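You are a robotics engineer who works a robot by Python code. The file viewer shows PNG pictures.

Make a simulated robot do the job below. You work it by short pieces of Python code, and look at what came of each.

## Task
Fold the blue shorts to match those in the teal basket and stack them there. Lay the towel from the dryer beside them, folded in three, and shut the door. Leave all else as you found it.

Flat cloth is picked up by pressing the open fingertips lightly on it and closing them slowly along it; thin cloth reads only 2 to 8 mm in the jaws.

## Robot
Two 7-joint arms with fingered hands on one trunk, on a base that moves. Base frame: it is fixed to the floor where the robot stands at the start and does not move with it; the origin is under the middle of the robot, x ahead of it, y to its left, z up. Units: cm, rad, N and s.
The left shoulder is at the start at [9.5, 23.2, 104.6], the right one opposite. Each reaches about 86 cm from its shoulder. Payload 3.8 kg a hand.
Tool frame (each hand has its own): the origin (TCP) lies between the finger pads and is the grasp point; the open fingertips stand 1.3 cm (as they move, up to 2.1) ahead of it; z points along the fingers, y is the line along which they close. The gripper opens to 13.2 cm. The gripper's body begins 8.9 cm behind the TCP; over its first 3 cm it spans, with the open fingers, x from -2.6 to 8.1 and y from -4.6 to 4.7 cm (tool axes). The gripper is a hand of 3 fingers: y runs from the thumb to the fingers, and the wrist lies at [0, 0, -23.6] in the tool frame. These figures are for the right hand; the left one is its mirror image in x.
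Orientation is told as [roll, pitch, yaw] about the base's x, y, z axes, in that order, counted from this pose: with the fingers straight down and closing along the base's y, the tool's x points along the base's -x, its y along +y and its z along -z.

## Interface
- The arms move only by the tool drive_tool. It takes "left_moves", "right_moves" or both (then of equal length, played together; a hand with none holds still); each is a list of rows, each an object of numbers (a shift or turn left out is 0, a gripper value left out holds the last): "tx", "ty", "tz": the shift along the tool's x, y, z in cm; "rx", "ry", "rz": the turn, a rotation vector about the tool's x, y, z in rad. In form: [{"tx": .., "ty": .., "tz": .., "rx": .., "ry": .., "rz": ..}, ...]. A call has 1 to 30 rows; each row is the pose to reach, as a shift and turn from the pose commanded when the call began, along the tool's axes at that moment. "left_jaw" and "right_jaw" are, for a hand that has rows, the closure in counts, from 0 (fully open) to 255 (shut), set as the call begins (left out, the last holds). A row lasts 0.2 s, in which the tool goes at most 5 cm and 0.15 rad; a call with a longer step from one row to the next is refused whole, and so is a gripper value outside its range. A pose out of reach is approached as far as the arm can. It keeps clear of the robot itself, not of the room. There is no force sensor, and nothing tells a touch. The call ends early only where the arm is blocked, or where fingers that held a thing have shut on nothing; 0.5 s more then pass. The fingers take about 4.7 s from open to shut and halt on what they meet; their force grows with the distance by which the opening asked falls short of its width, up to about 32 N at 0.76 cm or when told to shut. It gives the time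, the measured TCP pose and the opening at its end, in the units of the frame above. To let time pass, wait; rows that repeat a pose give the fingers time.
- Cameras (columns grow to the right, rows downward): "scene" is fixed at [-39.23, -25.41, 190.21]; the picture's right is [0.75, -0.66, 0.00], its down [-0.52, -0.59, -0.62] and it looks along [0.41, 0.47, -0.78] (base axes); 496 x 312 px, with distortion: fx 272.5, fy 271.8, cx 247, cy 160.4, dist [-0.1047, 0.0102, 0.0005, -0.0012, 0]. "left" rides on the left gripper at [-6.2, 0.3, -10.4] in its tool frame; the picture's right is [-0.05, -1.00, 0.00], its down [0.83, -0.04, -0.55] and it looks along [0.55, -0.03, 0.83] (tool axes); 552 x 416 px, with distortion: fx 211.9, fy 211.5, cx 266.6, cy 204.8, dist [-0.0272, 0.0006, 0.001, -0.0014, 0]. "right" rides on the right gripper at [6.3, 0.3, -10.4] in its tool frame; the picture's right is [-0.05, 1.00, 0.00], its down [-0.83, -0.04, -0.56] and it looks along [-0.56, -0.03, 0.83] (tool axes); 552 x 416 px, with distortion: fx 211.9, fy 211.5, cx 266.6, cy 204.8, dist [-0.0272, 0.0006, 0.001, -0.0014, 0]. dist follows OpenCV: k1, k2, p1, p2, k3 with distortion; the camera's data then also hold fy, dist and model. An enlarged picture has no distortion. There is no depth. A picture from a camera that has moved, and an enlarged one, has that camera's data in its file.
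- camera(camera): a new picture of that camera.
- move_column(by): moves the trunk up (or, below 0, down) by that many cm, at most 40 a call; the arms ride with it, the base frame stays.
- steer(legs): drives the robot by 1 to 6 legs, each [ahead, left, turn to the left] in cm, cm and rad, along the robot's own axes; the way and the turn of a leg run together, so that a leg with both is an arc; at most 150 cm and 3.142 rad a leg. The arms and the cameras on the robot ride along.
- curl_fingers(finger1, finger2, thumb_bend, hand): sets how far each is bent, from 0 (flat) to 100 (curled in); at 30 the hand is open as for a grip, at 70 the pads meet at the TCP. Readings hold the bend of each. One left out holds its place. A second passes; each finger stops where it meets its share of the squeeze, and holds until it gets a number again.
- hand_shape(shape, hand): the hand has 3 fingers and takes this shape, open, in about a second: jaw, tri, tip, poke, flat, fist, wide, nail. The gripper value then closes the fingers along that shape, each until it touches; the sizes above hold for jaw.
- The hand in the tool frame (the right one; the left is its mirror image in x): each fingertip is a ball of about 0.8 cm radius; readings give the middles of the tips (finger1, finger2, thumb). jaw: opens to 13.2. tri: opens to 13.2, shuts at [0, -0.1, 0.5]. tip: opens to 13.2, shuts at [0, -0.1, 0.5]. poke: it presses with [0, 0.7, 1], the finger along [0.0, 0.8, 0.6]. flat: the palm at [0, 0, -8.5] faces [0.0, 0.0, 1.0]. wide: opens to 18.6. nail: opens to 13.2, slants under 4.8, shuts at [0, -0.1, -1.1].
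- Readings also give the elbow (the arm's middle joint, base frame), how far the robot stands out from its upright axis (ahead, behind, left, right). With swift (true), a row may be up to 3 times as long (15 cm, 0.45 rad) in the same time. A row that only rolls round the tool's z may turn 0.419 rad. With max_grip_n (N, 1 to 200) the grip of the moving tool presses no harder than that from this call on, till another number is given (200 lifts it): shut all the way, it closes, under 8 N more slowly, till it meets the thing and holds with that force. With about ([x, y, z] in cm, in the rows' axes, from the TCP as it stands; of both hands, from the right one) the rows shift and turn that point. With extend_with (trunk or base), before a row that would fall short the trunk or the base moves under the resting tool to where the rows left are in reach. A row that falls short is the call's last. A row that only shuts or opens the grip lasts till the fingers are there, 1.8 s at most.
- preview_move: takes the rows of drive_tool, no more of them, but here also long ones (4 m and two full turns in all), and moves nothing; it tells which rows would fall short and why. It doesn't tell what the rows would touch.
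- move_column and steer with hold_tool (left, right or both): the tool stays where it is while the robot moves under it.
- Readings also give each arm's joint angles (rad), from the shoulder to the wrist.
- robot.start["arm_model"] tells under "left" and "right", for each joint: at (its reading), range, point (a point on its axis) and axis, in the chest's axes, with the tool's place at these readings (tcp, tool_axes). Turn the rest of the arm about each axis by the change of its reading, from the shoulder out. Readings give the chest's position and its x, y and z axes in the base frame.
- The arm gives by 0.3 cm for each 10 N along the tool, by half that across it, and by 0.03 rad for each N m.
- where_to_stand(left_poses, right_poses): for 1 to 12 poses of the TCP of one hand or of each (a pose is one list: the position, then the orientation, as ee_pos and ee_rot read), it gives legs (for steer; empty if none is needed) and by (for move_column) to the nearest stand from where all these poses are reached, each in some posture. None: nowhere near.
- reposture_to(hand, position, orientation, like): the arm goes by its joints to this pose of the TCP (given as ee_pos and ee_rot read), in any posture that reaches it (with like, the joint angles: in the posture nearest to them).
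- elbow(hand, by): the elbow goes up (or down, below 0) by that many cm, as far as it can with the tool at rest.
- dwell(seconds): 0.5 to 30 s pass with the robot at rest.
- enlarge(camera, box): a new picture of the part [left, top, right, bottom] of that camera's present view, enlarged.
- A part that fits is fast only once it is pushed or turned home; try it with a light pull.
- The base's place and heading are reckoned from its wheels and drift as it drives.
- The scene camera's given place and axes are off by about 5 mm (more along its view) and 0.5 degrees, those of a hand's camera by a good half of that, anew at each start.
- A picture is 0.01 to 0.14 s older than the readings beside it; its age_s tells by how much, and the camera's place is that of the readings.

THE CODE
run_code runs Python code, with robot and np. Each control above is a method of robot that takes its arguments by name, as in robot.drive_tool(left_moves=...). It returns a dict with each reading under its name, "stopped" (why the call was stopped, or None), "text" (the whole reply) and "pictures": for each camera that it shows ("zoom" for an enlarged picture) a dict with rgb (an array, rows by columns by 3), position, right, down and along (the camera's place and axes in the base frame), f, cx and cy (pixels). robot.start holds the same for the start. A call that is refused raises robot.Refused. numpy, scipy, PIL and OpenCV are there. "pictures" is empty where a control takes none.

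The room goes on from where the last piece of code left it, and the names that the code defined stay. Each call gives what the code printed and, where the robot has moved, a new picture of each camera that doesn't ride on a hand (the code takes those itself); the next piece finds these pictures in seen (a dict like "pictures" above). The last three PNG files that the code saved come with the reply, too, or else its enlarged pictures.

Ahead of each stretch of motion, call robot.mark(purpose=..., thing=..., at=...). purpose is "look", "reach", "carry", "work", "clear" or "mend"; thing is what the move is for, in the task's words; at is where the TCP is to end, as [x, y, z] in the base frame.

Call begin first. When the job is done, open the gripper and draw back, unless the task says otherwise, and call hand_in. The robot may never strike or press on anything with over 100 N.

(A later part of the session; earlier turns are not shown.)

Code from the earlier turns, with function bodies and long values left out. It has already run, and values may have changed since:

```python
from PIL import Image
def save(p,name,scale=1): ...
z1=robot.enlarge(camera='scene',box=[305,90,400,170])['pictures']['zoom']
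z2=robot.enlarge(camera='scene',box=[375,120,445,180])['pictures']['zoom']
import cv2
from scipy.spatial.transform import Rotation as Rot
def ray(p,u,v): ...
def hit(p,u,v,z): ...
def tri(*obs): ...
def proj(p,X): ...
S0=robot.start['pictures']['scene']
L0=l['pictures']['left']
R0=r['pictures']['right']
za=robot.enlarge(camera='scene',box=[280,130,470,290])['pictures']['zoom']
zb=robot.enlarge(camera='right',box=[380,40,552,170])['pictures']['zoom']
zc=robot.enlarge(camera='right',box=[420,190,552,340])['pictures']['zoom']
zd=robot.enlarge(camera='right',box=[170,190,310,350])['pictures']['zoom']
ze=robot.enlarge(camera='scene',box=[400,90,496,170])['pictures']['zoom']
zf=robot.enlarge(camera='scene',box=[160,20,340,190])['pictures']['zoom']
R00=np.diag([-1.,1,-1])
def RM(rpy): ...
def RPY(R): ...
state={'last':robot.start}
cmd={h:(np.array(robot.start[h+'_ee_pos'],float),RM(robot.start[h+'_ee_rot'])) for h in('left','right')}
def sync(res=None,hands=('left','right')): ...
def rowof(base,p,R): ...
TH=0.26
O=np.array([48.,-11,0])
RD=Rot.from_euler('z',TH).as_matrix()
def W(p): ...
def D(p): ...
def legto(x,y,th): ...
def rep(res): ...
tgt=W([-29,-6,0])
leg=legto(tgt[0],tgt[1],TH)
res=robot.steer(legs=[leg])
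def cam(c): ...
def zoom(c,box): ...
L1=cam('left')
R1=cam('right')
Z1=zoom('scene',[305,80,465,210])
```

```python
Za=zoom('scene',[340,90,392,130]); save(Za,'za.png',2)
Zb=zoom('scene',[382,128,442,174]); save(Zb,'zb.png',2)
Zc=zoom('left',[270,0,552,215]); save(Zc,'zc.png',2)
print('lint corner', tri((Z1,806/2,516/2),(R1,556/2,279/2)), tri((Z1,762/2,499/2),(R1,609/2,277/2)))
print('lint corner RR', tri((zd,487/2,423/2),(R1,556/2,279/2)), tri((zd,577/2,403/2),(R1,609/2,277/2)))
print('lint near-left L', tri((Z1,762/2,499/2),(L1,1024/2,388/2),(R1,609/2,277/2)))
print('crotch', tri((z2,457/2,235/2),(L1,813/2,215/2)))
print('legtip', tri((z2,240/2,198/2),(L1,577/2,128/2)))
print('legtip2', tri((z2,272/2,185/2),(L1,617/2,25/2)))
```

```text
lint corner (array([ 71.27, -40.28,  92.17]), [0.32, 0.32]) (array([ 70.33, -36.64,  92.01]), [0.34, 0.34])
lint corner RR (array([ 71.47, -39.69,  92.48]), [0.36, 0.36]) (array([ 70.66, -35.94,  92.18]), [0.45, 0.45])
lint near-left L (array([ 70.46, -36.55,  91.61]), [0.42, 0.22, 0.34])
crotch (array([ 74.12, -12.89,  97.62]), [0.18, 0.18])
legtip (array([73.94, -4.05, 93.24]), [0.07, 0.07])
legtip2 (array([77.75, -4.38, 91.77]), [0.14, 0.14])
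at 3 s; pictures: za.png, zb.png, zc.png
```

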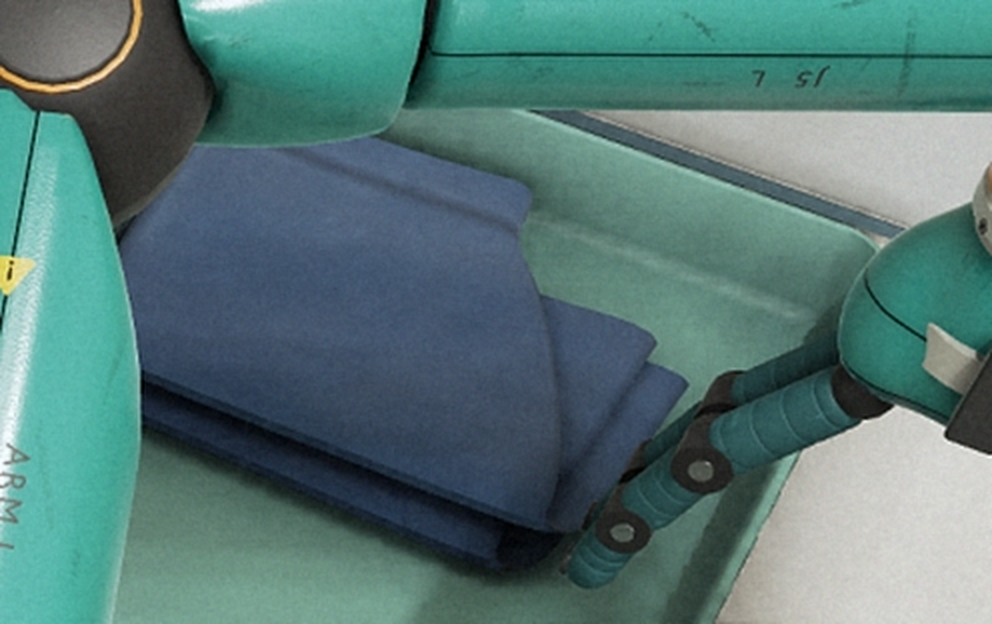

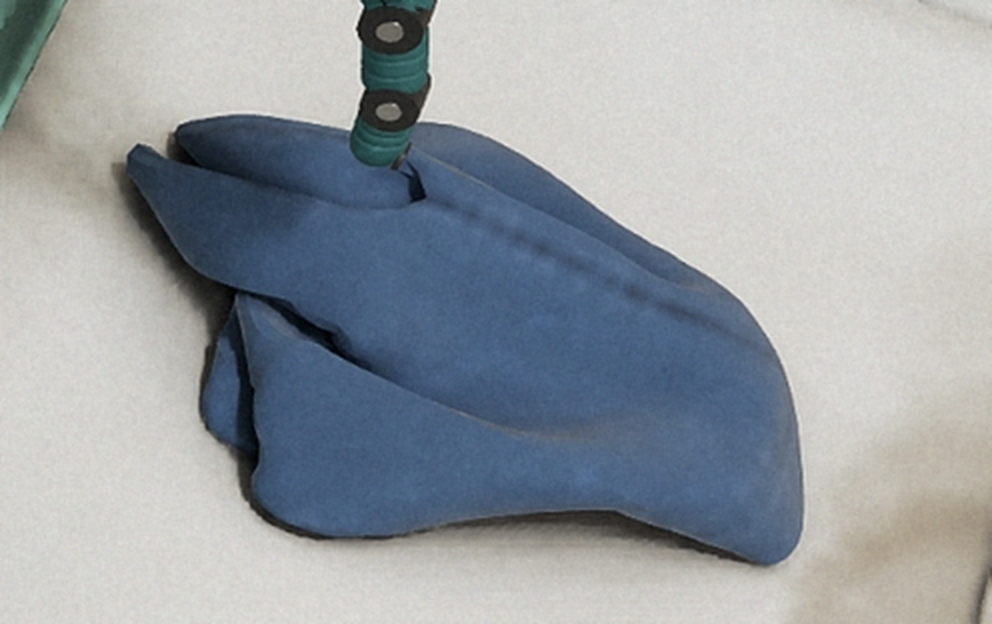

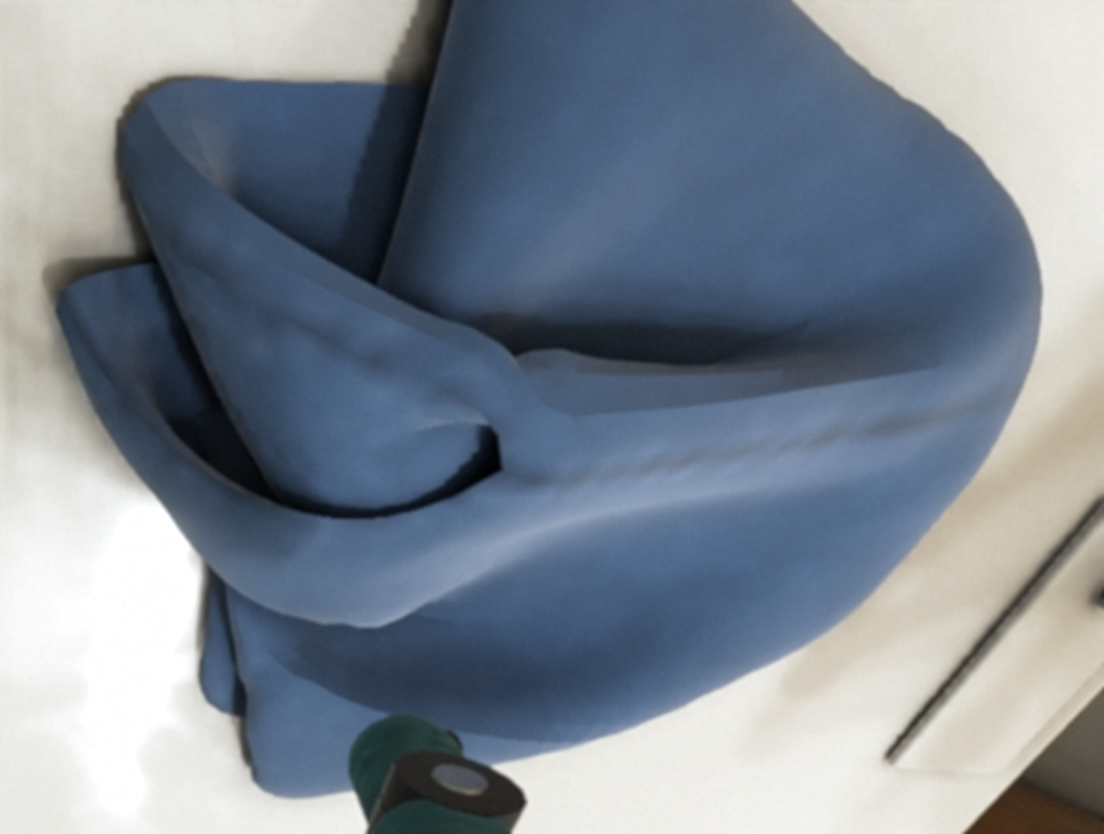

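```python
from scipy.spatial.transform import Slerp
from scipy.ndimage import gaussian_filter1d
def P(pos,rpy=(0,0,0)):
    "pose in the dryer frame -> (base pos, base R)"
    R=rpy if np.shape(rpy)==(3,3) else RM(rpy)
    return (W(pos), RD@R)
def cur(h): 
    p,R=cmd[h]; return D(p), RD.T@R
def plan(paths,v=4.0,w=0.12,smooth=0.06,ease=True,minrows=1):
    # paths: {hand:[poses]}, same number of waypoints for both hands
    hs=list(paths); n=len(paths[hs[0]])
    pts={h:[cmd[h]]+list(paths[h]) for h in hs}
    seg=[]
    for i in range(n):
        c=1e-3
        for h in hs:
            a,b=pts[h][i],pts[h][i+1]
            c=max(c,np.linalg.norm(a[0]-b[0])/v,np.linalg.norm(Rot.from_matrix(a[1].T@b[1]).as_rotvec())/w)
        seg.append(c)
    T=np.r_[0,np.cumsum(seg)]
    N=max(minrows,int(np.ceil(T[-1]+(1.0 if ease and T[-1]>2 else 0))))
    if ease and N>=3:
        sp=np.ones(N); sp[0]=0.5; sp[-1]=0.5
        s=np.cumsum(sp)/sp.sum()*T[-1]
    else: s=np.linspace(0,T[-1],N+1)[1:]
    s=np.clip(s,0,T[-1]); out={}
    for h in hs:
        pos=np.array([q[0] for q in pts[h]]); sl=Slerp(T,Rot.from_matrix([q[1] for q in pts[h]]))
        pp=np.stack([np.interp(s,T,pos[:,k]) for k in range(3)],1); RR=sl(s).as_matrix()
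        out[h]=list(zip(pp,RR))
    return out
def run(tr,jaws=None,hold=0,verbose=True,**kw):
    hs=list(tr); tr={h:list(tr[h])+[tr[h][-1]]*hold for h in hs}; n=len(tr[hs[0]]); i=0
    while i<n:
        k=min(30,n-i); a={}
        for h in hs:
            a[h+'_moves']=[rowof(cmd[h],*q) for q in tr[h][i:i+k]]
            if jaws and h in jaws and i==0: a[h+'_jaw']=int(jaws[h])
        res=robot.drive_tool(**a,**kw); state['last']=res
        for h in hs: cmd[h]=tr[h][i+k-1]
        i+=k
        if res['stopped']:
            print('STOPPED',res['text']); sync(res,hs); break
    if verbose: rep(res)
    for h in hs:
        e=np.array(res[h+'_ee_pos'])-cmd[h][0]
        if np.linalg.norm(e)>0.25: print('  ',h,'off cmd by',e@RD)
    return res
def go(left=None,right=None,jaws=None,v=4.0,w=0.12,hold=0,minrows=1,verbose=True,ease=True,**kw):
    paths={h:(p if isinstance(p,list) else [p]) for h,p in(('left',left),('right',right)) if p is not None}
    return run(plan(paths,v,w,minrows=minrows,ease=ease),jaws,hold,verbose,**kw)
def prev(left=None,right=None):
    a={h+'_moves':[rowof(cmd[h],*q) for q in (p if isinstance(p,list) else [p])] for h,p in(('left',left),('right',right)) if p is not None}
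    t=robot.preview_move(**a)['text']; print('\n'.join(x for x in t.split('\n') if 'fingertips at' not in x and not x.startswith('at ')))
def mark(purpose,thing,atD): robot.mark(purpose=purpose,thing=thing,at=[round(float(x),1) for x in W(atD)])
def hitD(p,u,v,z): return D(hit(p,u,v,z))
def triD(*o):
    X,e=tri(*o); return D(X),e
def ortho(p,z,u0,u1,v0,v1,s=20,grid=5,name=None):
    # top-down view in the dryer frame: up = +u, left = +v
    us=np.arange(u1,u0,-1/s); vs=np.arange(v1,v0,-1/s)
    U,V=np.meshgrid(us,vs,indexing='ij')
    X=O+np.stack([U.ravel(),V.ravel(),np.full(U.size,z)],1)@RD.T
    q=proj(p,X); front=((X-p['position'])@p['along'])>0; q[~front]=-10
    im=cv2.remap(np.ascontiguousarray(p['rgb'].astype(np.uint8)),q[:,0].reshape(U.shape).astype(np.float32),q[:,1].reshape(U.shape).astype(np.float32),cv2.INTER_CUBIC)
    if grid:
        ov=im.copy()
        for u in np.arange(np.ceil(u0/grid)*grid,u1,grid):
            y=int((u1-u)*s); cv2.line(ov,(0,y),(im.shape[1],y),(255,255,0),1)
        for v in np.arange(np.ceil(v0/grid)*grid,v1,grid):
            x=int((v1-v)*s); cv2.line(ov,(x,0),(x,im.shape[0]),(255,255,0),1)
        im=cv2.addWeighted(im,0.7,ov,0.3,0)
        for u in np.arange(np.ceil(u0/grid)*grid,u1,grid): cv2.putText(im,'%g'%u,(2,int((u1-u)*s)-2),0,0.45,(255,0,0),1)
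        for v in np.arange(np.ceil(v0/grid)*grid,v1,grid): cv2.putText(im,'%g'%v,(int((v1-v)*s)+2,12),0,0.45,(255,0,0),1)
    if name: Image.fromarray(im).save(name)
    return im
tg=P([30,12,109],[0,-0.58,0]); prev(left=tg)
mark('look','folded shorts in the teal basket',[30,12,109])
go(left=tg)
L2=cam('left'); save(L2,'l.png',2)
L2z=zoom('left',[60,40,380,281]); save(L2z,'lz.png',2)
```

```text
every row is in reach
t 4.6 stopped None
  left D [ 30.08  11.97 109.01] rpyD [ 0.   -0.58 -0.01] w 13.19 elbowD [  2.  36. 121.] q [2.63, 1.293, -1.489, 1.775, -1.513, 1.51, -0.527]
  right D [ 12.52 -35.53 111.53] rpyD [ 0.   -0.01  0.  ] w 13.19 elbowD [-12. -50. 125.] q [0.342, 2.417, 0.691, 1.593, -0.74, 1.822, 2.18]
  base D [-28.67  -6.12] 0.0 trunk [-33.0, 15.1] chest [-23.47  -5.96 102.99]
at 5 s; pictures: scene, l.png, lz.png
```

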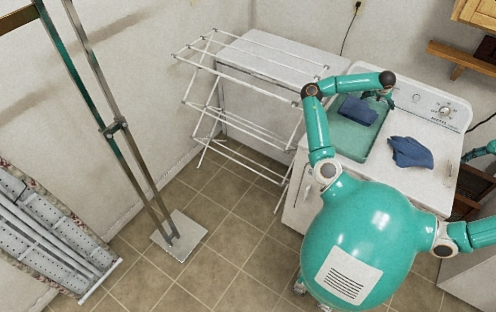

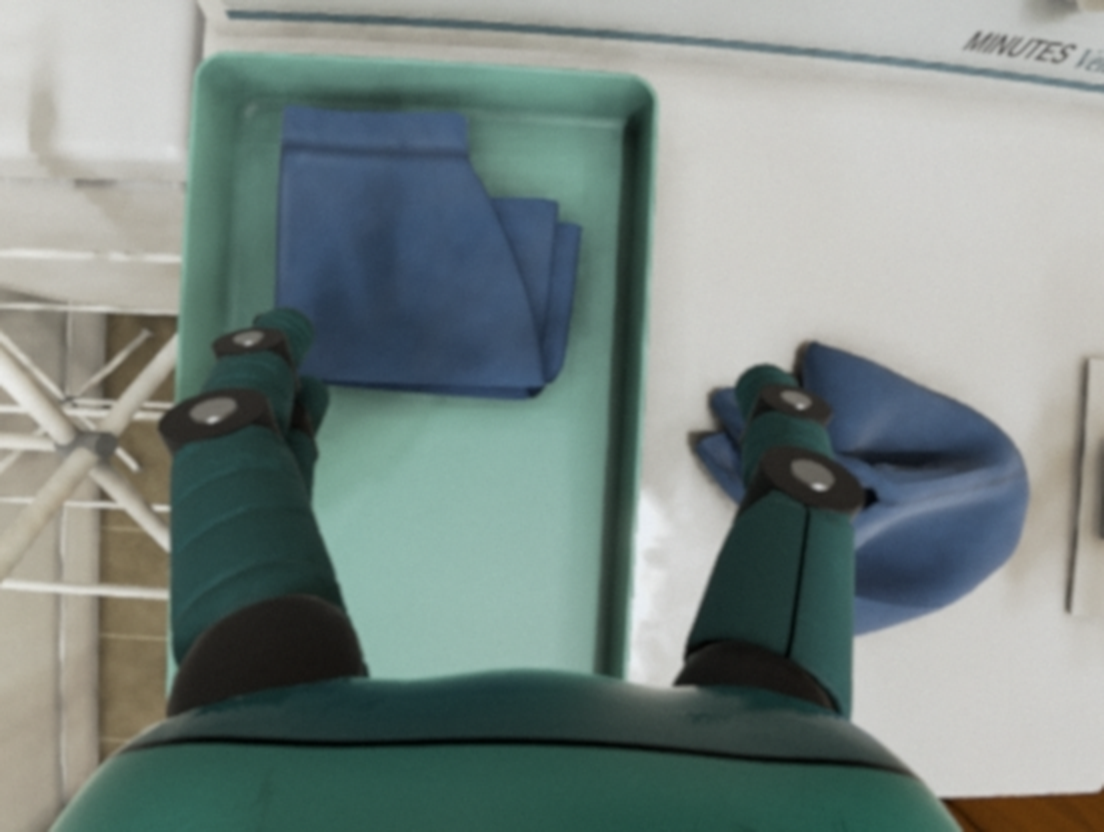

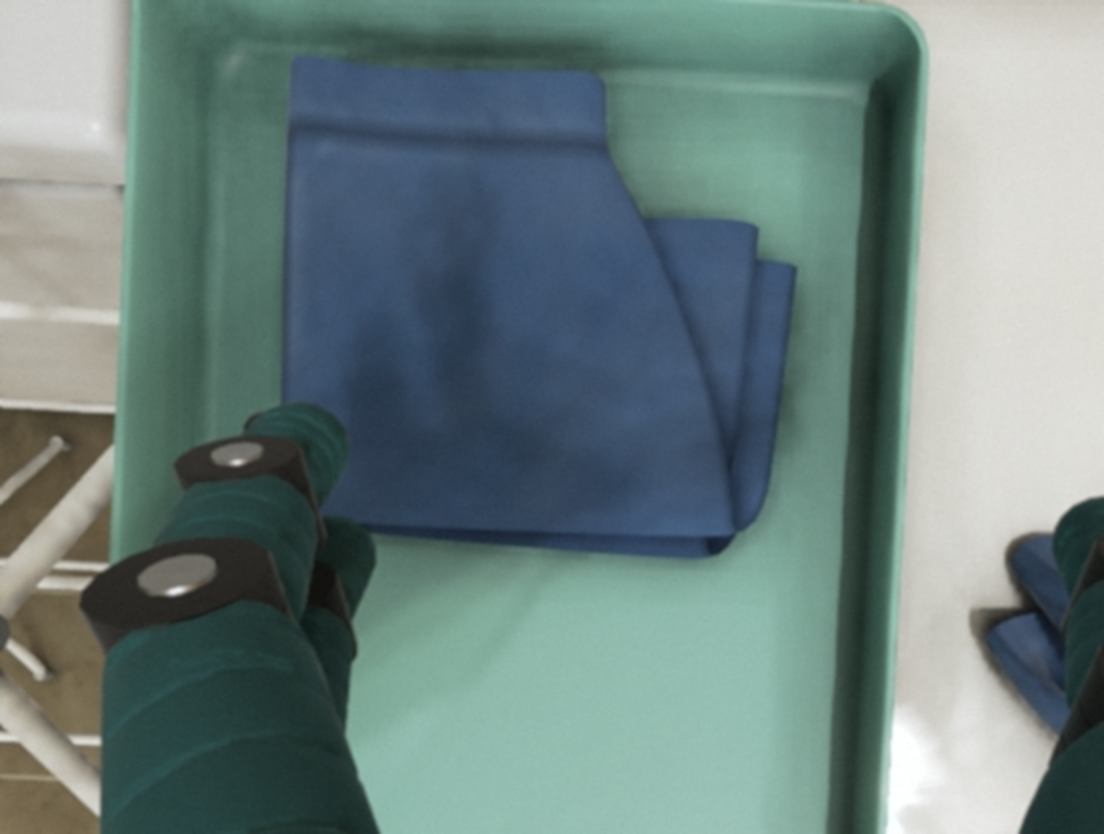

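```python
Za2=zoom('scene',[333,90,385,130]); save(Za2,'za.png',2)
print('waist right corner', triD((Za,530/2,187/2),(L2z,602/2,74/2)))
print('upper leg corner', triD((Za,655/2,333/2),(L2z,757/2,225/2)))
print('lower leg corner', triD((Za,688/2,380/2),(L2z,797/2,266/2)))
print('crease right', triD((Za,552/2,528/2),(L2z,735/2,533/2)))
print('basket far right', triD((z1,790/2,125/2),(L2,648/2,80/2)))
a=ortho(L2,94.5,15,52,0,38,s=22,name='o.png')
b=ortho(L2,92,5,50,-38,5,s=20,name='o2.png')
```

```text
waist right corner (array([48.09, 16.84, 94.27]), [0.3, 0.3])
upper leg corner (array([42.59, 10.64, 94.34]), [0.17, 0.17])
lower leg corner (array([41.3 ,  8.96, 93.92]), [0.13, 0.13])
crease right (array([30.94, 10.78, 94.  ]), [0.03, 0.03])
basket far right (array([49.31,  5.56, 96.28]), [0.09, 0.09])
at 5 s; pictures: za.png, o.png, o2.png
```

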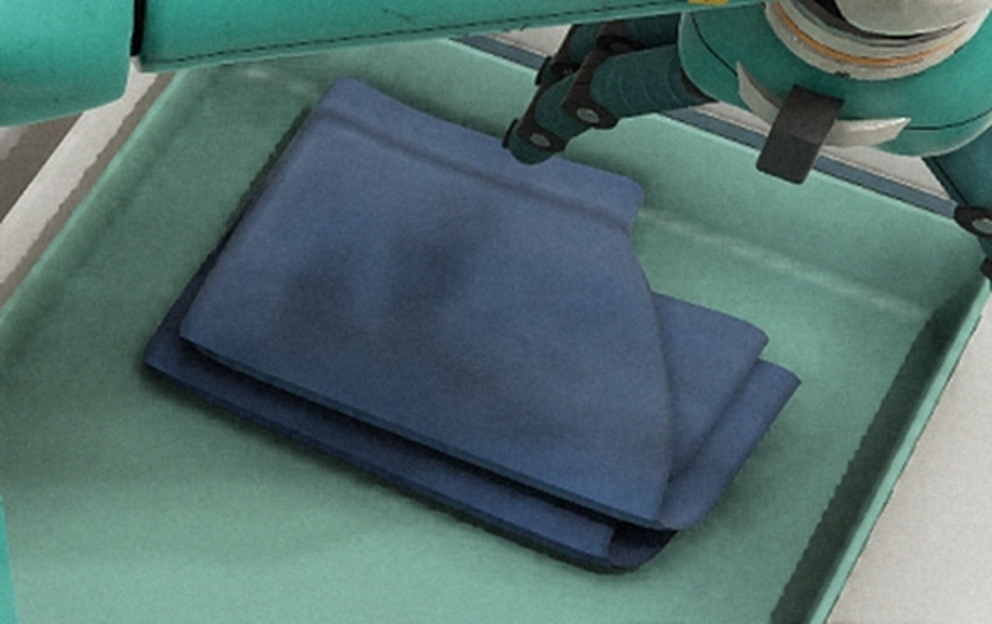

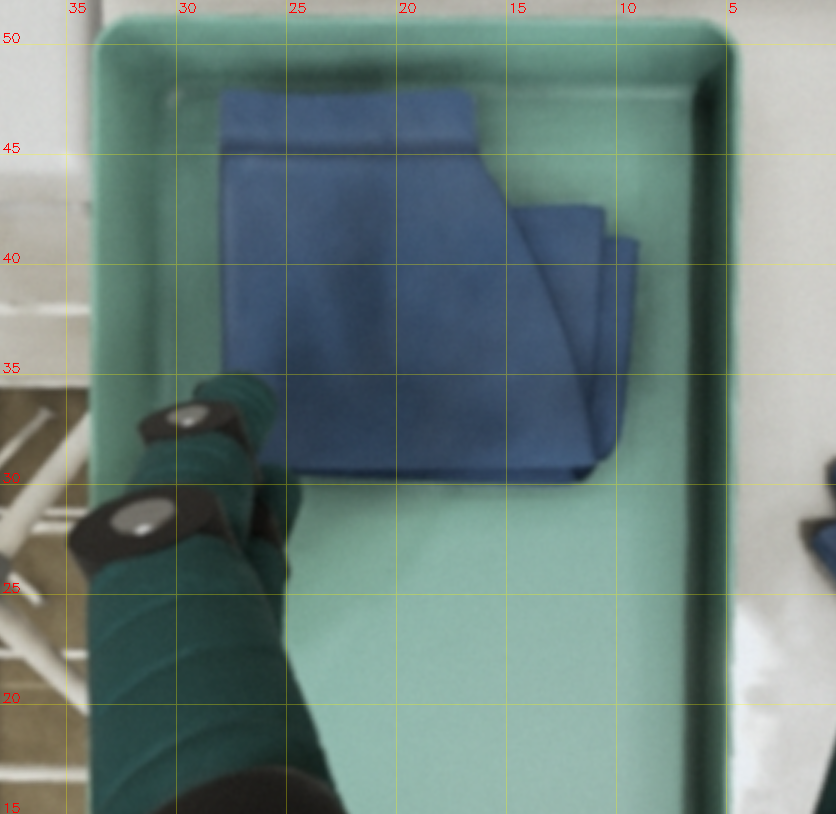

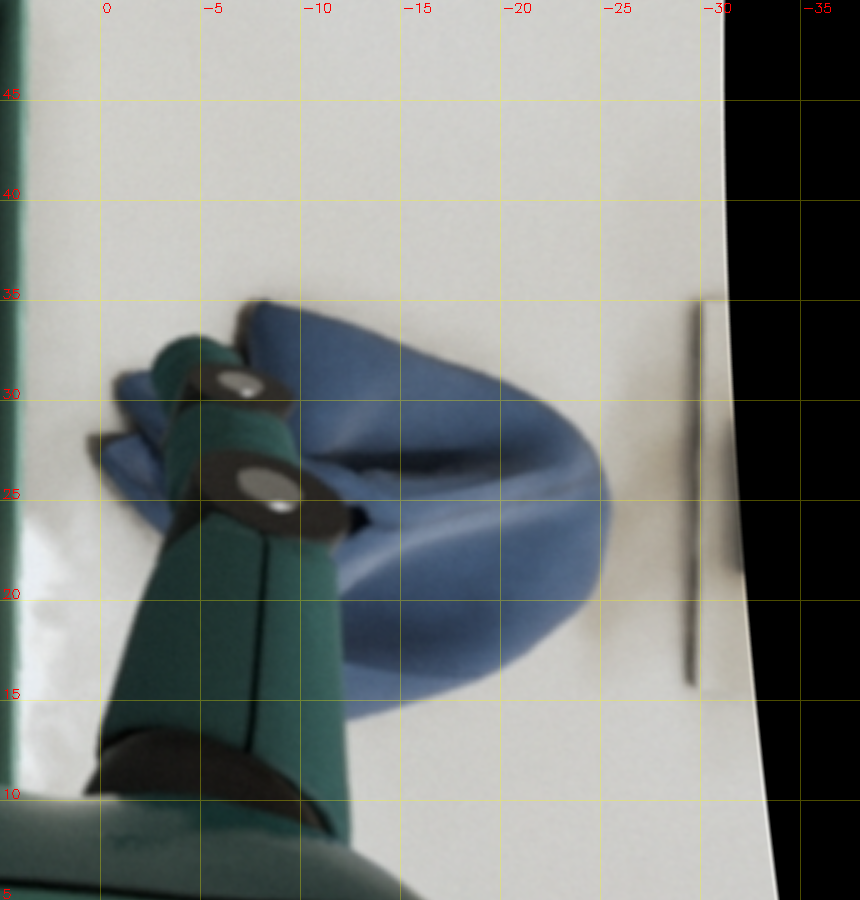

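```python
Rz1=zoom('right',[470,200,552,300]); save(Rz1,'a.png',2)
Rz2=zoom('right',[330,100,510,250]); save(Rz2,'b.png',2)
Zs=zoom('scene',[358,106,384,128]); save(Zs,'c.png',2)
```

```text
at 5 s; pictures: a.png, b.png, c.png
```

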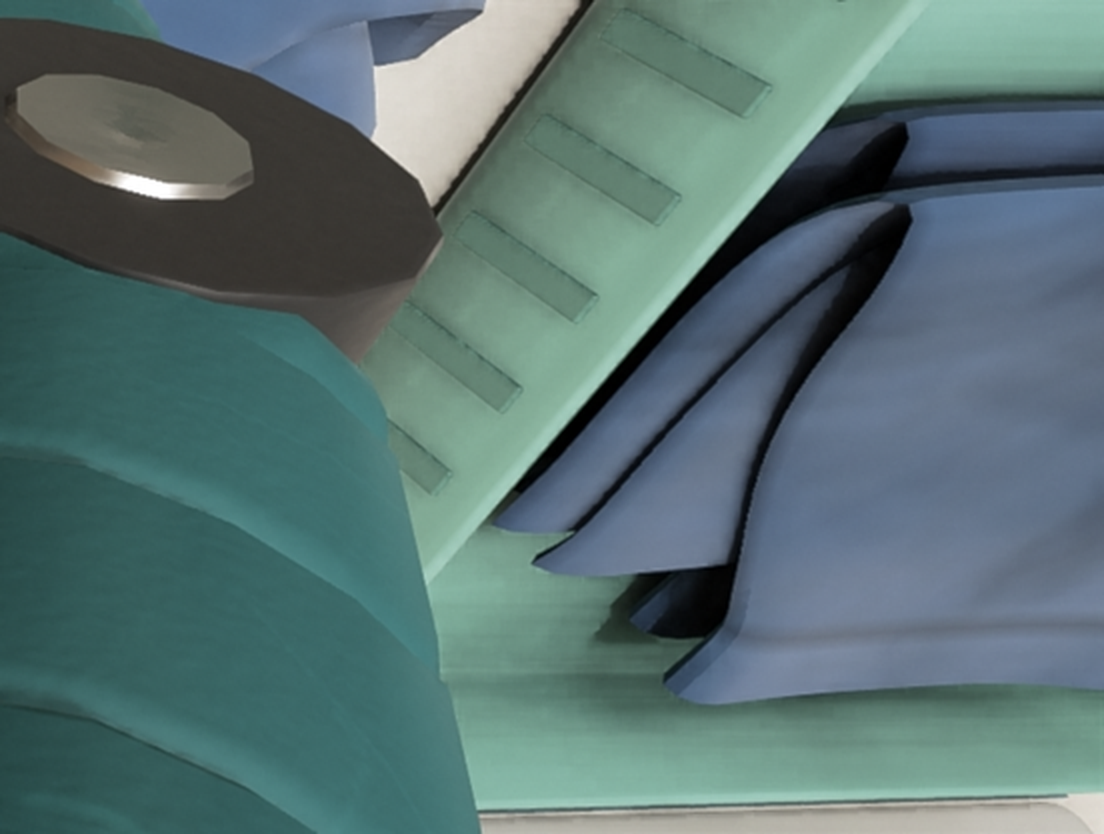

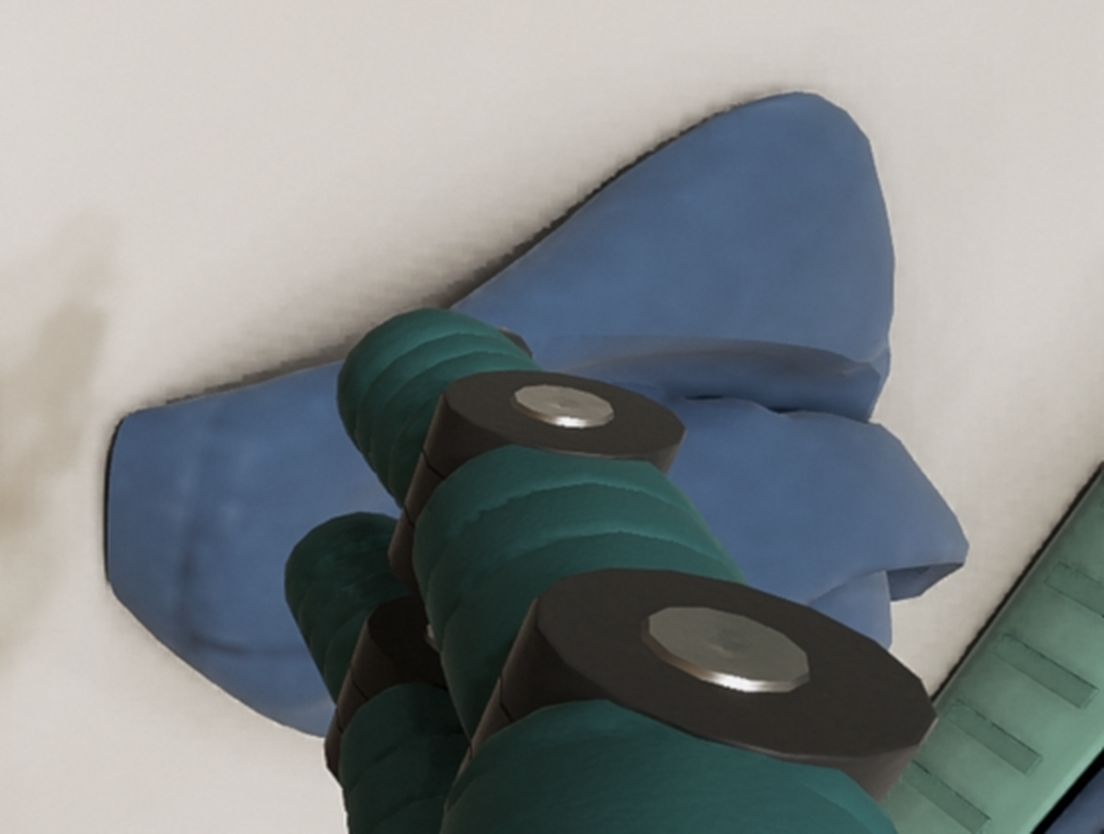

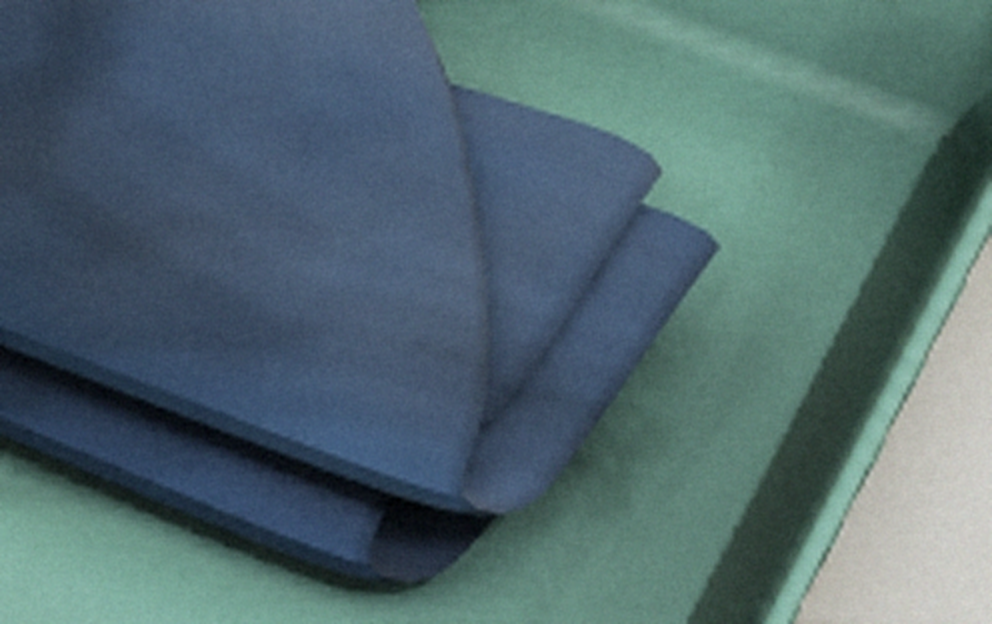

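```python
H=np.pi/2
tl=P([25,0,108],[0,0,H]); tr_=P([23,-27,108],[0,0,H]); prev(left=tl,right=tr_)
mark('reach','blue shorts',[23,-27,108])
go(left=tl,right=tr_,w=0.14)
L3=cam('left');R3=cam('right')
L3z=zoom('left',[110,40,430,300]); R3z=zoom('right',[110,40,430,300])
save(L3z,'l.png',2);save(R3z,'r.png',2)
```

```text
right hand would fall short: row 1 (row 1: joint 2 at its end (1 is at the shoulder); short by 3.0 cm and 0.332 rad; another posture of the arm reaches the last pose; with extend_with the robot looks for a place from which the rows are in reach)
t 7.2 stopped None
  left D [ 25.68   1.45 108.07] rpyD [-0.05 -0.06  1.38] w 13.19 elbowD [  7.  23. 123.] q [2.679, 0.846, -1.564, 1.253, -1.086, 1.813, 0.799]
  right D [ 20.82 -28.98 108.73] rpyD [0.   0.   1.24] w 13.19 elbowD [ -1. -46. 121.] q [-0.414, 2.562, 1.51, 1.326, -1.037, 1.915, 1.091]
  base D [-28.67  -6.13] 0.0 trunk [-33.0, 15.1] chest [-23.5   -5.94 103.07]
   left off cmd by [0.68 1.45 0.07]
   right off cmd by [-2.18 -1.98  0.73]
at 7 s; pictures: scene, l.png, r.png
```

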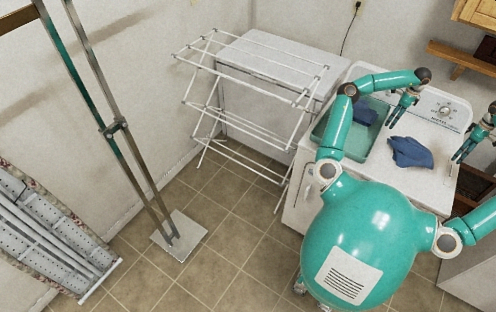

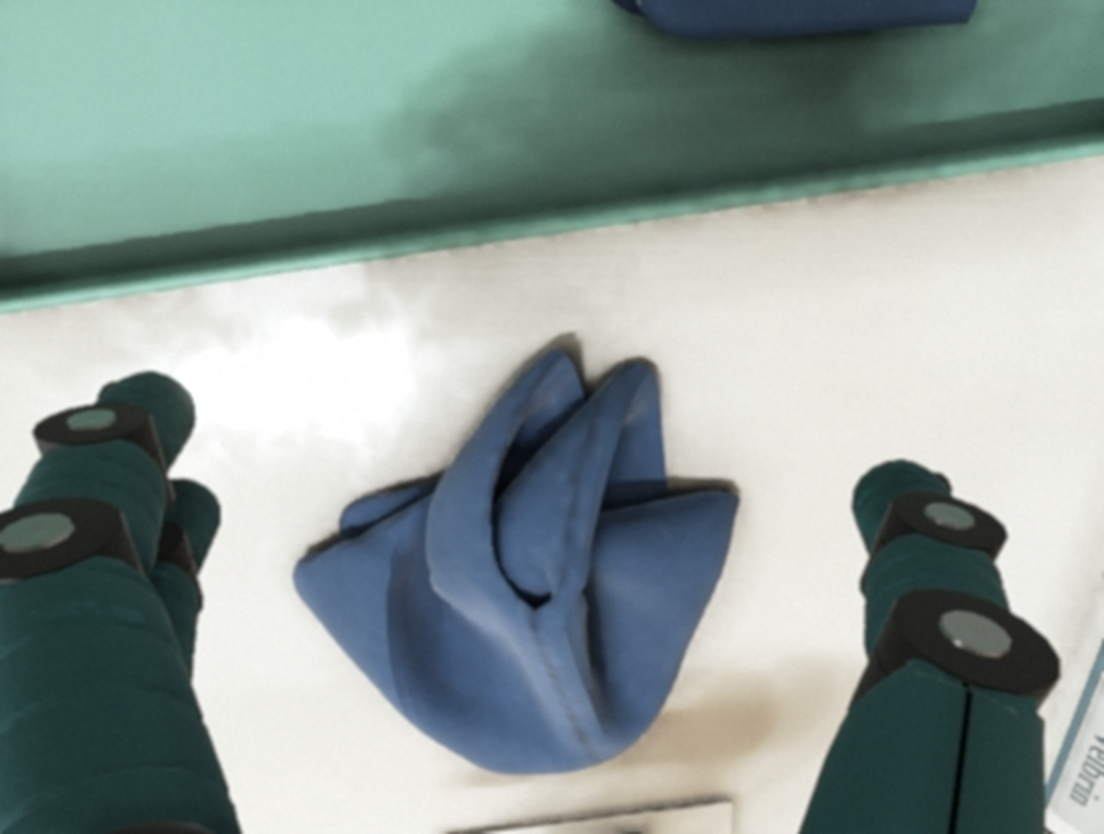

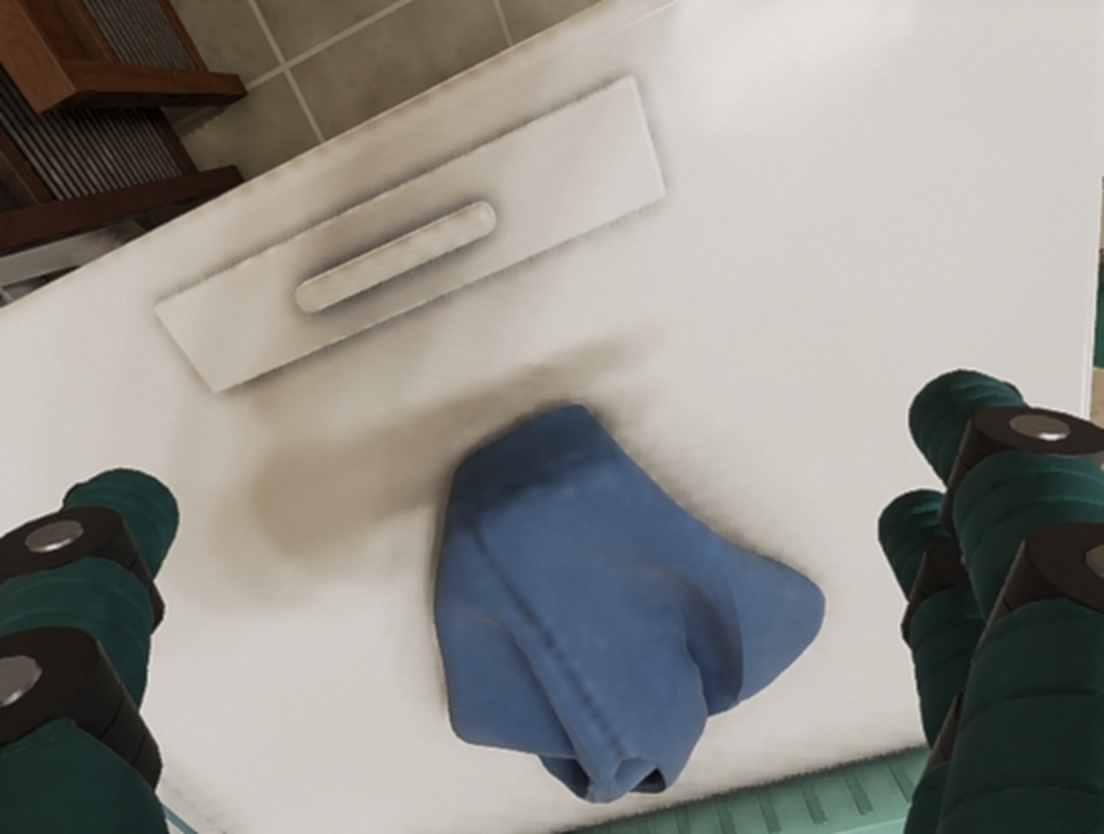

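```python
print(state['last']['text'][:600]); sync()
L3y=zoom('left',[200,140,335,280]); save(L3y,'l.png',2)
R3y=zoom('right',[235,155,365,290]); save(R3y,'r.png',2)
Sy=zoom('scene',[382,128,442,174]); save(Sy,'s.png',2)
```

```text
time_s: 7.2
left_ee_pos: [72.44, -3.0, 108.07]
left_ee_rot: [-0.049, -0.063, 1.644]
left_width: 13.19
left_shape: jaw
left_bend: [30.0, 30.0, 30.0]
left_fingertips: [[-1.17, 7.31, 0.52], [1.26, 7.38, 0.52], [0.03, -7.46, 0.36]]
left_joint angles: [2.679, 0.846, -1.564, 1.253, -1.086, 1.813, 0.799]
left_elbow: [48.7, 13.01, 123.31]
right_ee_pos: [75.57, -33.65, 108.73]
right_ee_rot: [0.0, 0.0, 1.497]
right_width: 13.19
right_shape: jaw
right_bend: [30.0, 30.0, 30.0]
right_fingertips: [[1.24, 7.42, 0.53], [-1.2, 7.38, 0.55], [-0.03, -7.44, 0.36]]
right_joint angles: [-0.414, 2.562, 1.51, 1.326,
at 7 s; pictures: l.png, r.png, s.png
```

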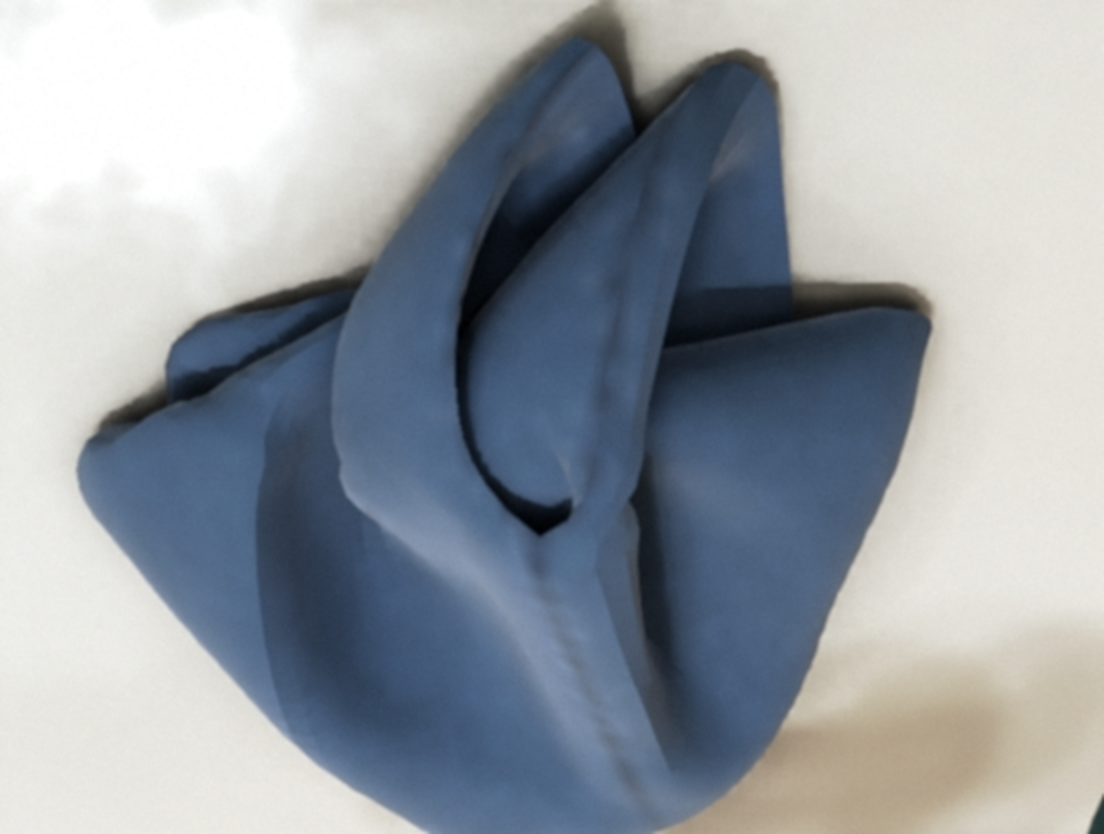

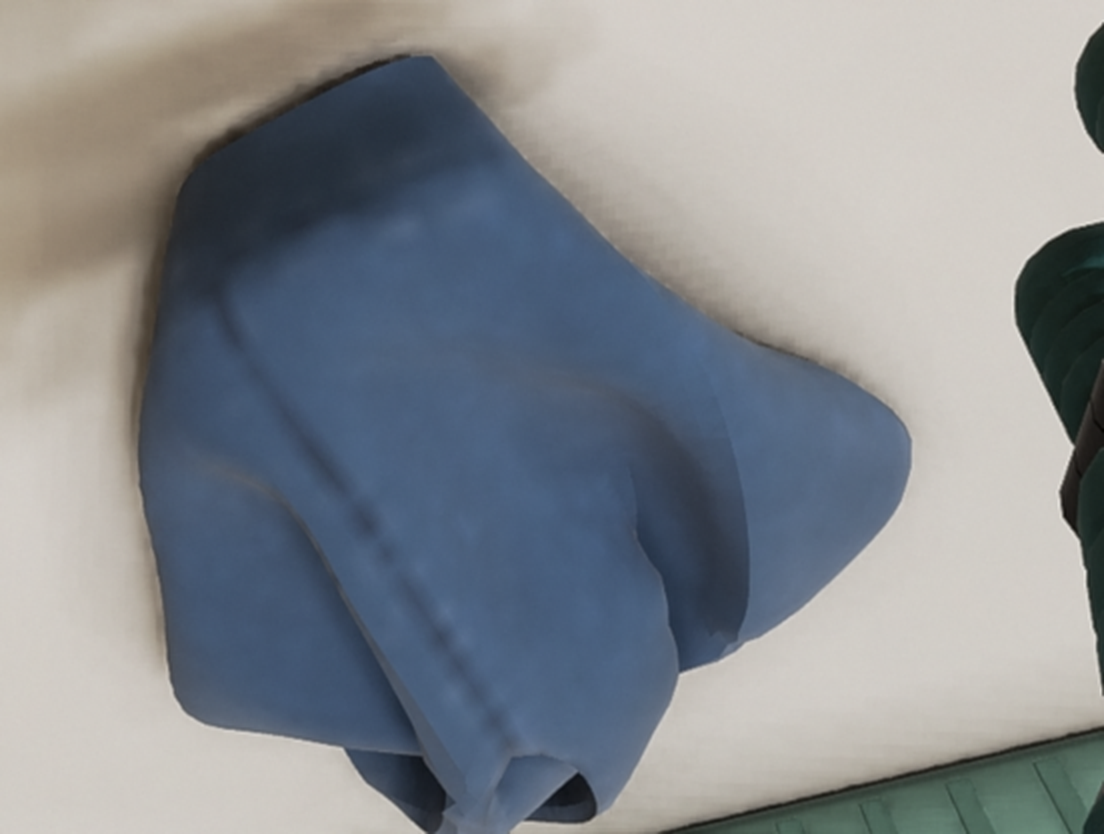

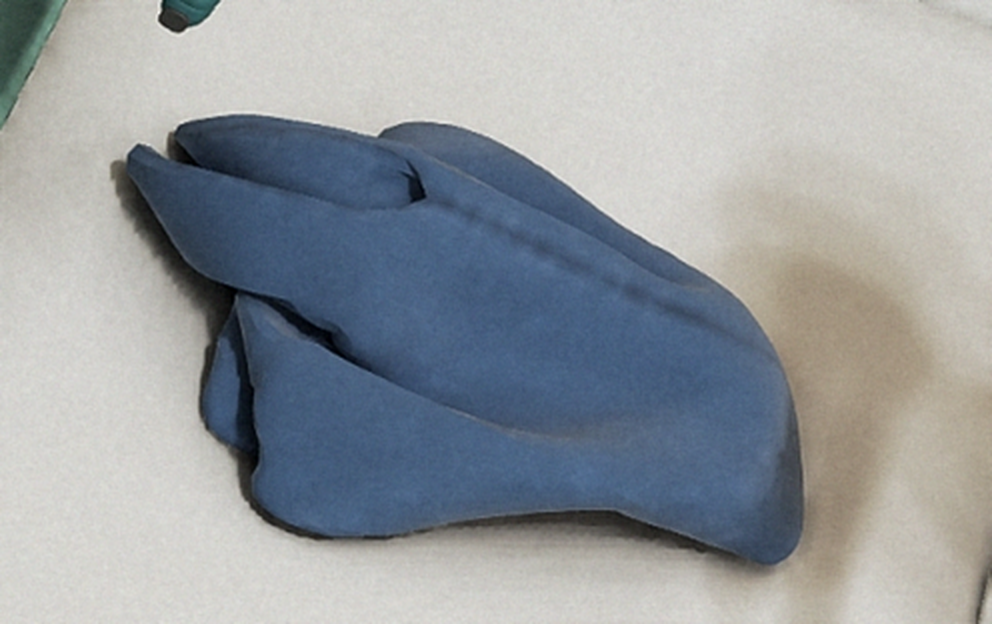

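```python
print('waist near corner', triD((Sy,785/2,560/2),(R3y,430/2,57/2)), hitD(R3y,430/2,57/2,91.7))
print('waist far', hitD(R3y,190/2,172/2,91.7))
print('junction', triD((Sy,778/2,355/2),(R3y,220/2,290/2)), triD((b_:=Rz2,190/2,640/2),(R3y,220/2,290/2)))
print('crotch', triD((L3y,541/2,535/2),(R3y,512/2,755/2),(Sy,425/2,202/2)))
print('near fold corner', triD((L3y,82/2,470/2),(R3y,910/2,445/2)))
print('far fold corner', triD((L3y,930/2,320/2),(R3y,190/2,715/2)))
print('near leg tip', triD((L3y,582/2,42/2),(Sy,135/2,148/2)))
print('far leg tip', triD((L3y,735/2,65/2),(Sy,180/2,128/2)))
print('lint corners', triD((R3z,665/2,193/2),(R1,609/2,277/2)), triD((R3z,636/2,75/2),(R1,556/2,279/2)), triD((R3z,221/2,392/2),(L3z,731/2,802/2)), triD((R3z,221/2,392/2),(L2,1087/2,359/2)))
AM=robot.start['arm_model']
def fk(h,q):
    m=AM[h]; R=np.eye(3); t=np.zeros(3); pts=[]; axs=[]
    for a,p,ax,qi in zip(m['at'],m['point'],m['axis'],q):
        p=np.array(p);ax=np.array(ax)/np.linalg.norm(ax)
        pts.append(R@p+t); axs.append(R@ax)
        Ri=Rot.from_rotvec(ax*(qi-a)).as_matrix()
        t=t+R@(p-Ri@p); R=R@Ri
    return R@np.array(m['tcp'])+t, R@np.array(m['tool_axes']).T, np.array(pts), np.array(axs)
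def chest(res=None):
    res=res or state['last']; return np.array(res['chest position']), np.array(res['chest axes']).T
for h in('left','right'):
    c,C=chest(); p,R,pts,_=fk(h,state['last'][h+'_joint angles']); print(h,c+C@p,state['last'][h+'_ee_pos'],RPY(C@R),state['last'][h+'_ee_rot'],c+C@pts[3],state['last'][h+'_elbow'])
```

```text
waist near corner (array([ 20.61, -24.1 ,  92.54]), [0.38, 0.38]) [ 20.91 -23.41  91.7 ]
waist far [ 27.23 -22.8   91.7 ]
junction (array([ 26.71, -21.53,  95.4 ]), [0.02, 0.02]) (array([ 26.61, -21.74,  95.58]), [0.09, 0.09])
crotch (array([24.5 , -8.47, 98.38]), [0.17, 0.46, 0.53])
near fold corner (array([13.07, -8.79, 92.58]), [0.36, 0.36])
far fold corner (array([34.2 , -7.38, 93.88]), [0.24, 0.24])
near leg tip (array([26.9 ,  0.11, 93.24]), [0.12, 0.12])
far leg tip (array([30.14, -1.15, 92.25]), [0.12, 0.12])
lint corners (array([ 15.16, -30.29,  92.19]), [0.01, 0.01]) (array([ 15.11, -34.07,  92.32]), [0.05, 0.05]) (array([ 34.64, -30.07,  92.43]), [0.32, 0.32]) (array([ 35.  , -30.01,  92.12]), [0.18, 0.18])
left [ 72.45  -3.   108.01] [72.44, -3.0, 108.07] [-0.05 -0.06  1.64] [-0.049, -0.063, 1.644] [ 48.71  13.03 123.24] [48.7, 13.01, 123.31]
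right [ 75.6  -33.59 108.69] [75.57, -33.65, 108.73] [-0.  -0.   1.5] [0.0, 0.0, 1.497] [ 58.99 -55.67 120.85] [58.99, -55.72, 120.91]
at 7 s; pictures: none, as the robot has not moved
```

```python
from scipy.optimize import least_squares
def ik(h,pose,q0,cc=None,reg=0.02):
    c,C=cc or chest(); pt=C.T@(pose[0]-c); Rt=C.T@pose[1]; rg=np.array(AM[h]['range']); mid=rg.mean(1); half=(rg[:,1]-rg[:,0])/2
    def f(q):
        p,R,_,_=fk(h,q)
        return np.r_[(p-pt),20*Rot.from_matrix(R.T@Rt).as_rotvec(),reg*5*((q-mid)/half)**3]
    s=least_squares(f,np.clip(q0,rg[:,0]+1e-3,rg[:,1]-1e-3),bounds=(rg[:,0],rg[:,1]),max_nfev=60)
    e=np.linalg.norm(s.fun[:6]); marg=np.min(np.minimum(s.x-rg[:,0],rg[:,1]-s.x))
    return s.x,e,marg,D(c+C@fk(h,s.x)[2][3])
def iks(h,pose,n=25,cc=None):
    rg=np.array(AM[h]['range']); rs=np.random.RandomState(0); out=[]
    for i in range(n):
        q,e,m,el=ik(h,pose,rs.uniform(rg[:,0],rg[:,1]),cc)
        if e<0.1 and not any(np.linalg.norm(q-o[0])<0.4 for o in out): out.append((q,e,m,el))
    return sorted(out,key=lambda o:-o[2])
for o in iks('right',P([22,-22.5,104],[0,0,0])): print(o[0],round(o[2],2),o[3])
print()
for o in iks('right',P([22,-22.5,125],[0,0,H])): print(o[0],round(o[2],2),o[3])
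```

```text
[ 2.6   1.18 -1.54  1.6  -1.06  1.76  2.56] 0.25 [  3.97 -45.31 120.6 ]
[ 2.51  1.17 -1.42  1.6   2.04 -1.82 -0.55] 0.19 [  4.83 -45.46 119.13]
[ 2.82 -0.31  1.89  1.59  1.17  1.87  0.84] 0.09 [ -0.71  -5.8  117.66]
[ 2.82 -0.31  1.88  1.6  -1.97 -1.88 -2.3 ] 0.09 [ -0.67  -5.79 117.56]
at 7 s; pictures: none, as the robot has not moved
```

```python
def RT(yaw,fwd=0,left=0):
    return Rot.from_rotvec([left,-fwd,0]).as_matrix()@RM([0,0,yaw])
q0=np.array(state['last']['right_joint angles']); q1,e,m,el=ik('right',P([22,-22.5,105],[0,0,0]),[2.6,1.18,-1.54,1.6,-1.06,1.76,2.56])
c,C=chest()
for s in np.linspace(0,1,9):
    p,R,pts,_=fk('right',q0+(q1-q0)*s); print(round(s,2),D(c+C@p),(RD.T@C@R)[:,2],D(c+C@pts[3]))
for z_,f_,l_ in [(115,0,0),(120,0.4,0),(125,0.6,0),(130,0.8,0),(130,0.5,0.6),(130,0,0.8),(135,1.0,0)]:
    q,e,m,el=ik('right',P([26,-22,z_],RT(H,f_,l_)),q1); print(z_,f_,l_,q,round(e,2),round(m,2),el)
print(robot.where_to_stand(right_poses=[list(W([26,-22,128]))+[0,0,H+TH]]))
```

```text
0.0 [ 20.86 -28.93 108.69] [ 0.  0. -1.] [ -0.86 -45.99 120.85]
0.12 [ 19.25 -38.88 113.41] [ 0.14 -0.03 -0.99] [ -7.42 -50.38 122.91]
0.25 [ 16.67 -47.35 113.98] [ 0.21  0.03 -0.98] [-12.51 -54.8  120.99]
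0.38 [ 15.66 -51.88 110.53] [ 0.23  0.17 -0.96] [-14.37 -58.3  116.47]
0.5 [ 17.35 -50.98 105.62] [ 0.19  0.32 -0.93] [-12.4  -59.96 111.61]
0.62 [ 20.5  -44.98 102.15] [ 0.09  0.42 -0.9 ] [ -7.41 -59.21 108.72]
0.75 [ 22.79 -36.16 101.31] [-0.02  0.41 -0.91] [ -1.44 -56.04 109.39]
0.88 [ 23.04 -27.76 102.5 ] [-0.07  0.26 -0.96] [  3.02 -51.01 113.85]
1.0 [ 22.  -22.5 105. ] [ 0. -0. -1.] [  3.87 -45.03 121.02]
115 0 0 [ 2.77  0.94 -1.63  1.03 -1.02  1.99  0.73] 0.0 0.02 [  4.47 -37.78 125.15]
120 0.4 0 [ 2.76  1.09 -1.34  1.35 -1.33  1.89  0.9 ] 0.0 0.12 [  2.56 -42.19 124.92]
125 0.6 0 [ 2.79  1.1  -1.23  1.4  -1.48  1.88  0.91] 0.0 0.12 [  1.71 -42.46 125.63]
130 0.8 0 [ 2.8   1.1  -1.14  1.43 -1.64  1.87  0.9 ] 0.0 0.14 [  1.19 -42.48 126.14]
130 0.5 0.6 [ 2.62  1.2  -0.94  1.19 -1.21  1.72  0.87] 0.0 0.29 [  2.14 -45.95 122.39]
130 0 0.8 [ 2.89  0.89 -2.04  0.34 -0.14  2.01  0.49] 0.09 0.0 [  3.09 -36.21 127.23]
135 1.0 0 [ 2.81  1.09 -1.05  1.45 -1.81  1.84  0.87] 0.0 0.16 [  0.99 -42.32 126.43]
{'stopped': None, 'text': 'legs: [[-7.5, -7.5, 0.0], [0.0, 0.0, 1.047]]\nby: 10.0', 'legs': [[-7.5, -7.5, 0.0], [0.0, 0.0, 1.047]], 'by': 10.0, 'pictures': {}}
at 7 s; pictures: scene
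```

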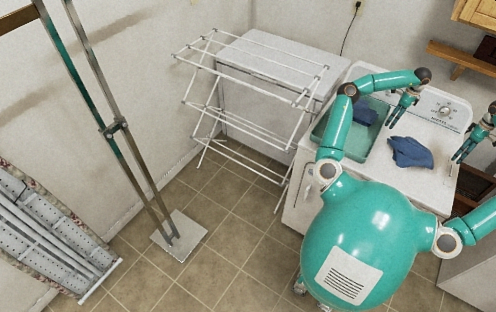

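```python
def repost(h,pose,like):
    res=robot.reposture_to(hand=h,position=[float(x) for x in pose[0]],orientation=[float(x) for x in RPY(pose[1])],like=[float(x) for x in like])
    rep(res); sync(res,(h,)); return res
tg=P([22,-22.5,107],[0,0,0]); q1,e,m,el=ik('right',tg,q1)
mark('reach','blue shorts (waistband)',[22,-22.5,107])
res=repost('right',tg,q1); print(res['text'][-400:])
R4=cam('right'); R4z=zoom('right',[140,60,420,290]); save(R4z,'r.png',2)
```

```text
t 13.9 stopped None
  left D [ 25.69   1.46 108.1 ] rpyD [-0.05 -0.07  1.38] w 13.19 elbowD [  7.  23. 123.] q [2.684, 0.846, -1.562, 1.25, -1.086, 1.817, 0.794]
  right D [ 22.05 -22.54 106.97] rpyD [-0.  0.  0.] w 13.19 elbowD [  4. -44. 121.] q [2.635, 1.152, -1.518, 1.513, -1.04, 1.836, 2.539]
  base D [-28.67  -6.12] 0.0 trunk [-33.0, 15.1] chest [-23.46  -5.96 102.95]
 7.38, 0.55], [-0.03, -7.44, 0.36]]
right_joint angles: [2.635, 1.152, -1.518, 1.513, -1.04, 1.836, 2.539]
right_elbow: [63.21, -52.9, 121.41]
trunk travel left (down, up): [-33.0, 15.1]
robot x, y, heading: [21.87, -24.28, 0.26]
stands out: [63.0, 28.0, 36.0, 45.0]
chest position: [26.86, -22.79, 102.95]
chest axes: [[0.8321, 0.2197, -0.5093], [-0.2554, 0.9668, -0.0002], [0.4924, 0.1302, 0.8606]]
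at 14 s; pictures: scene, r.png
```

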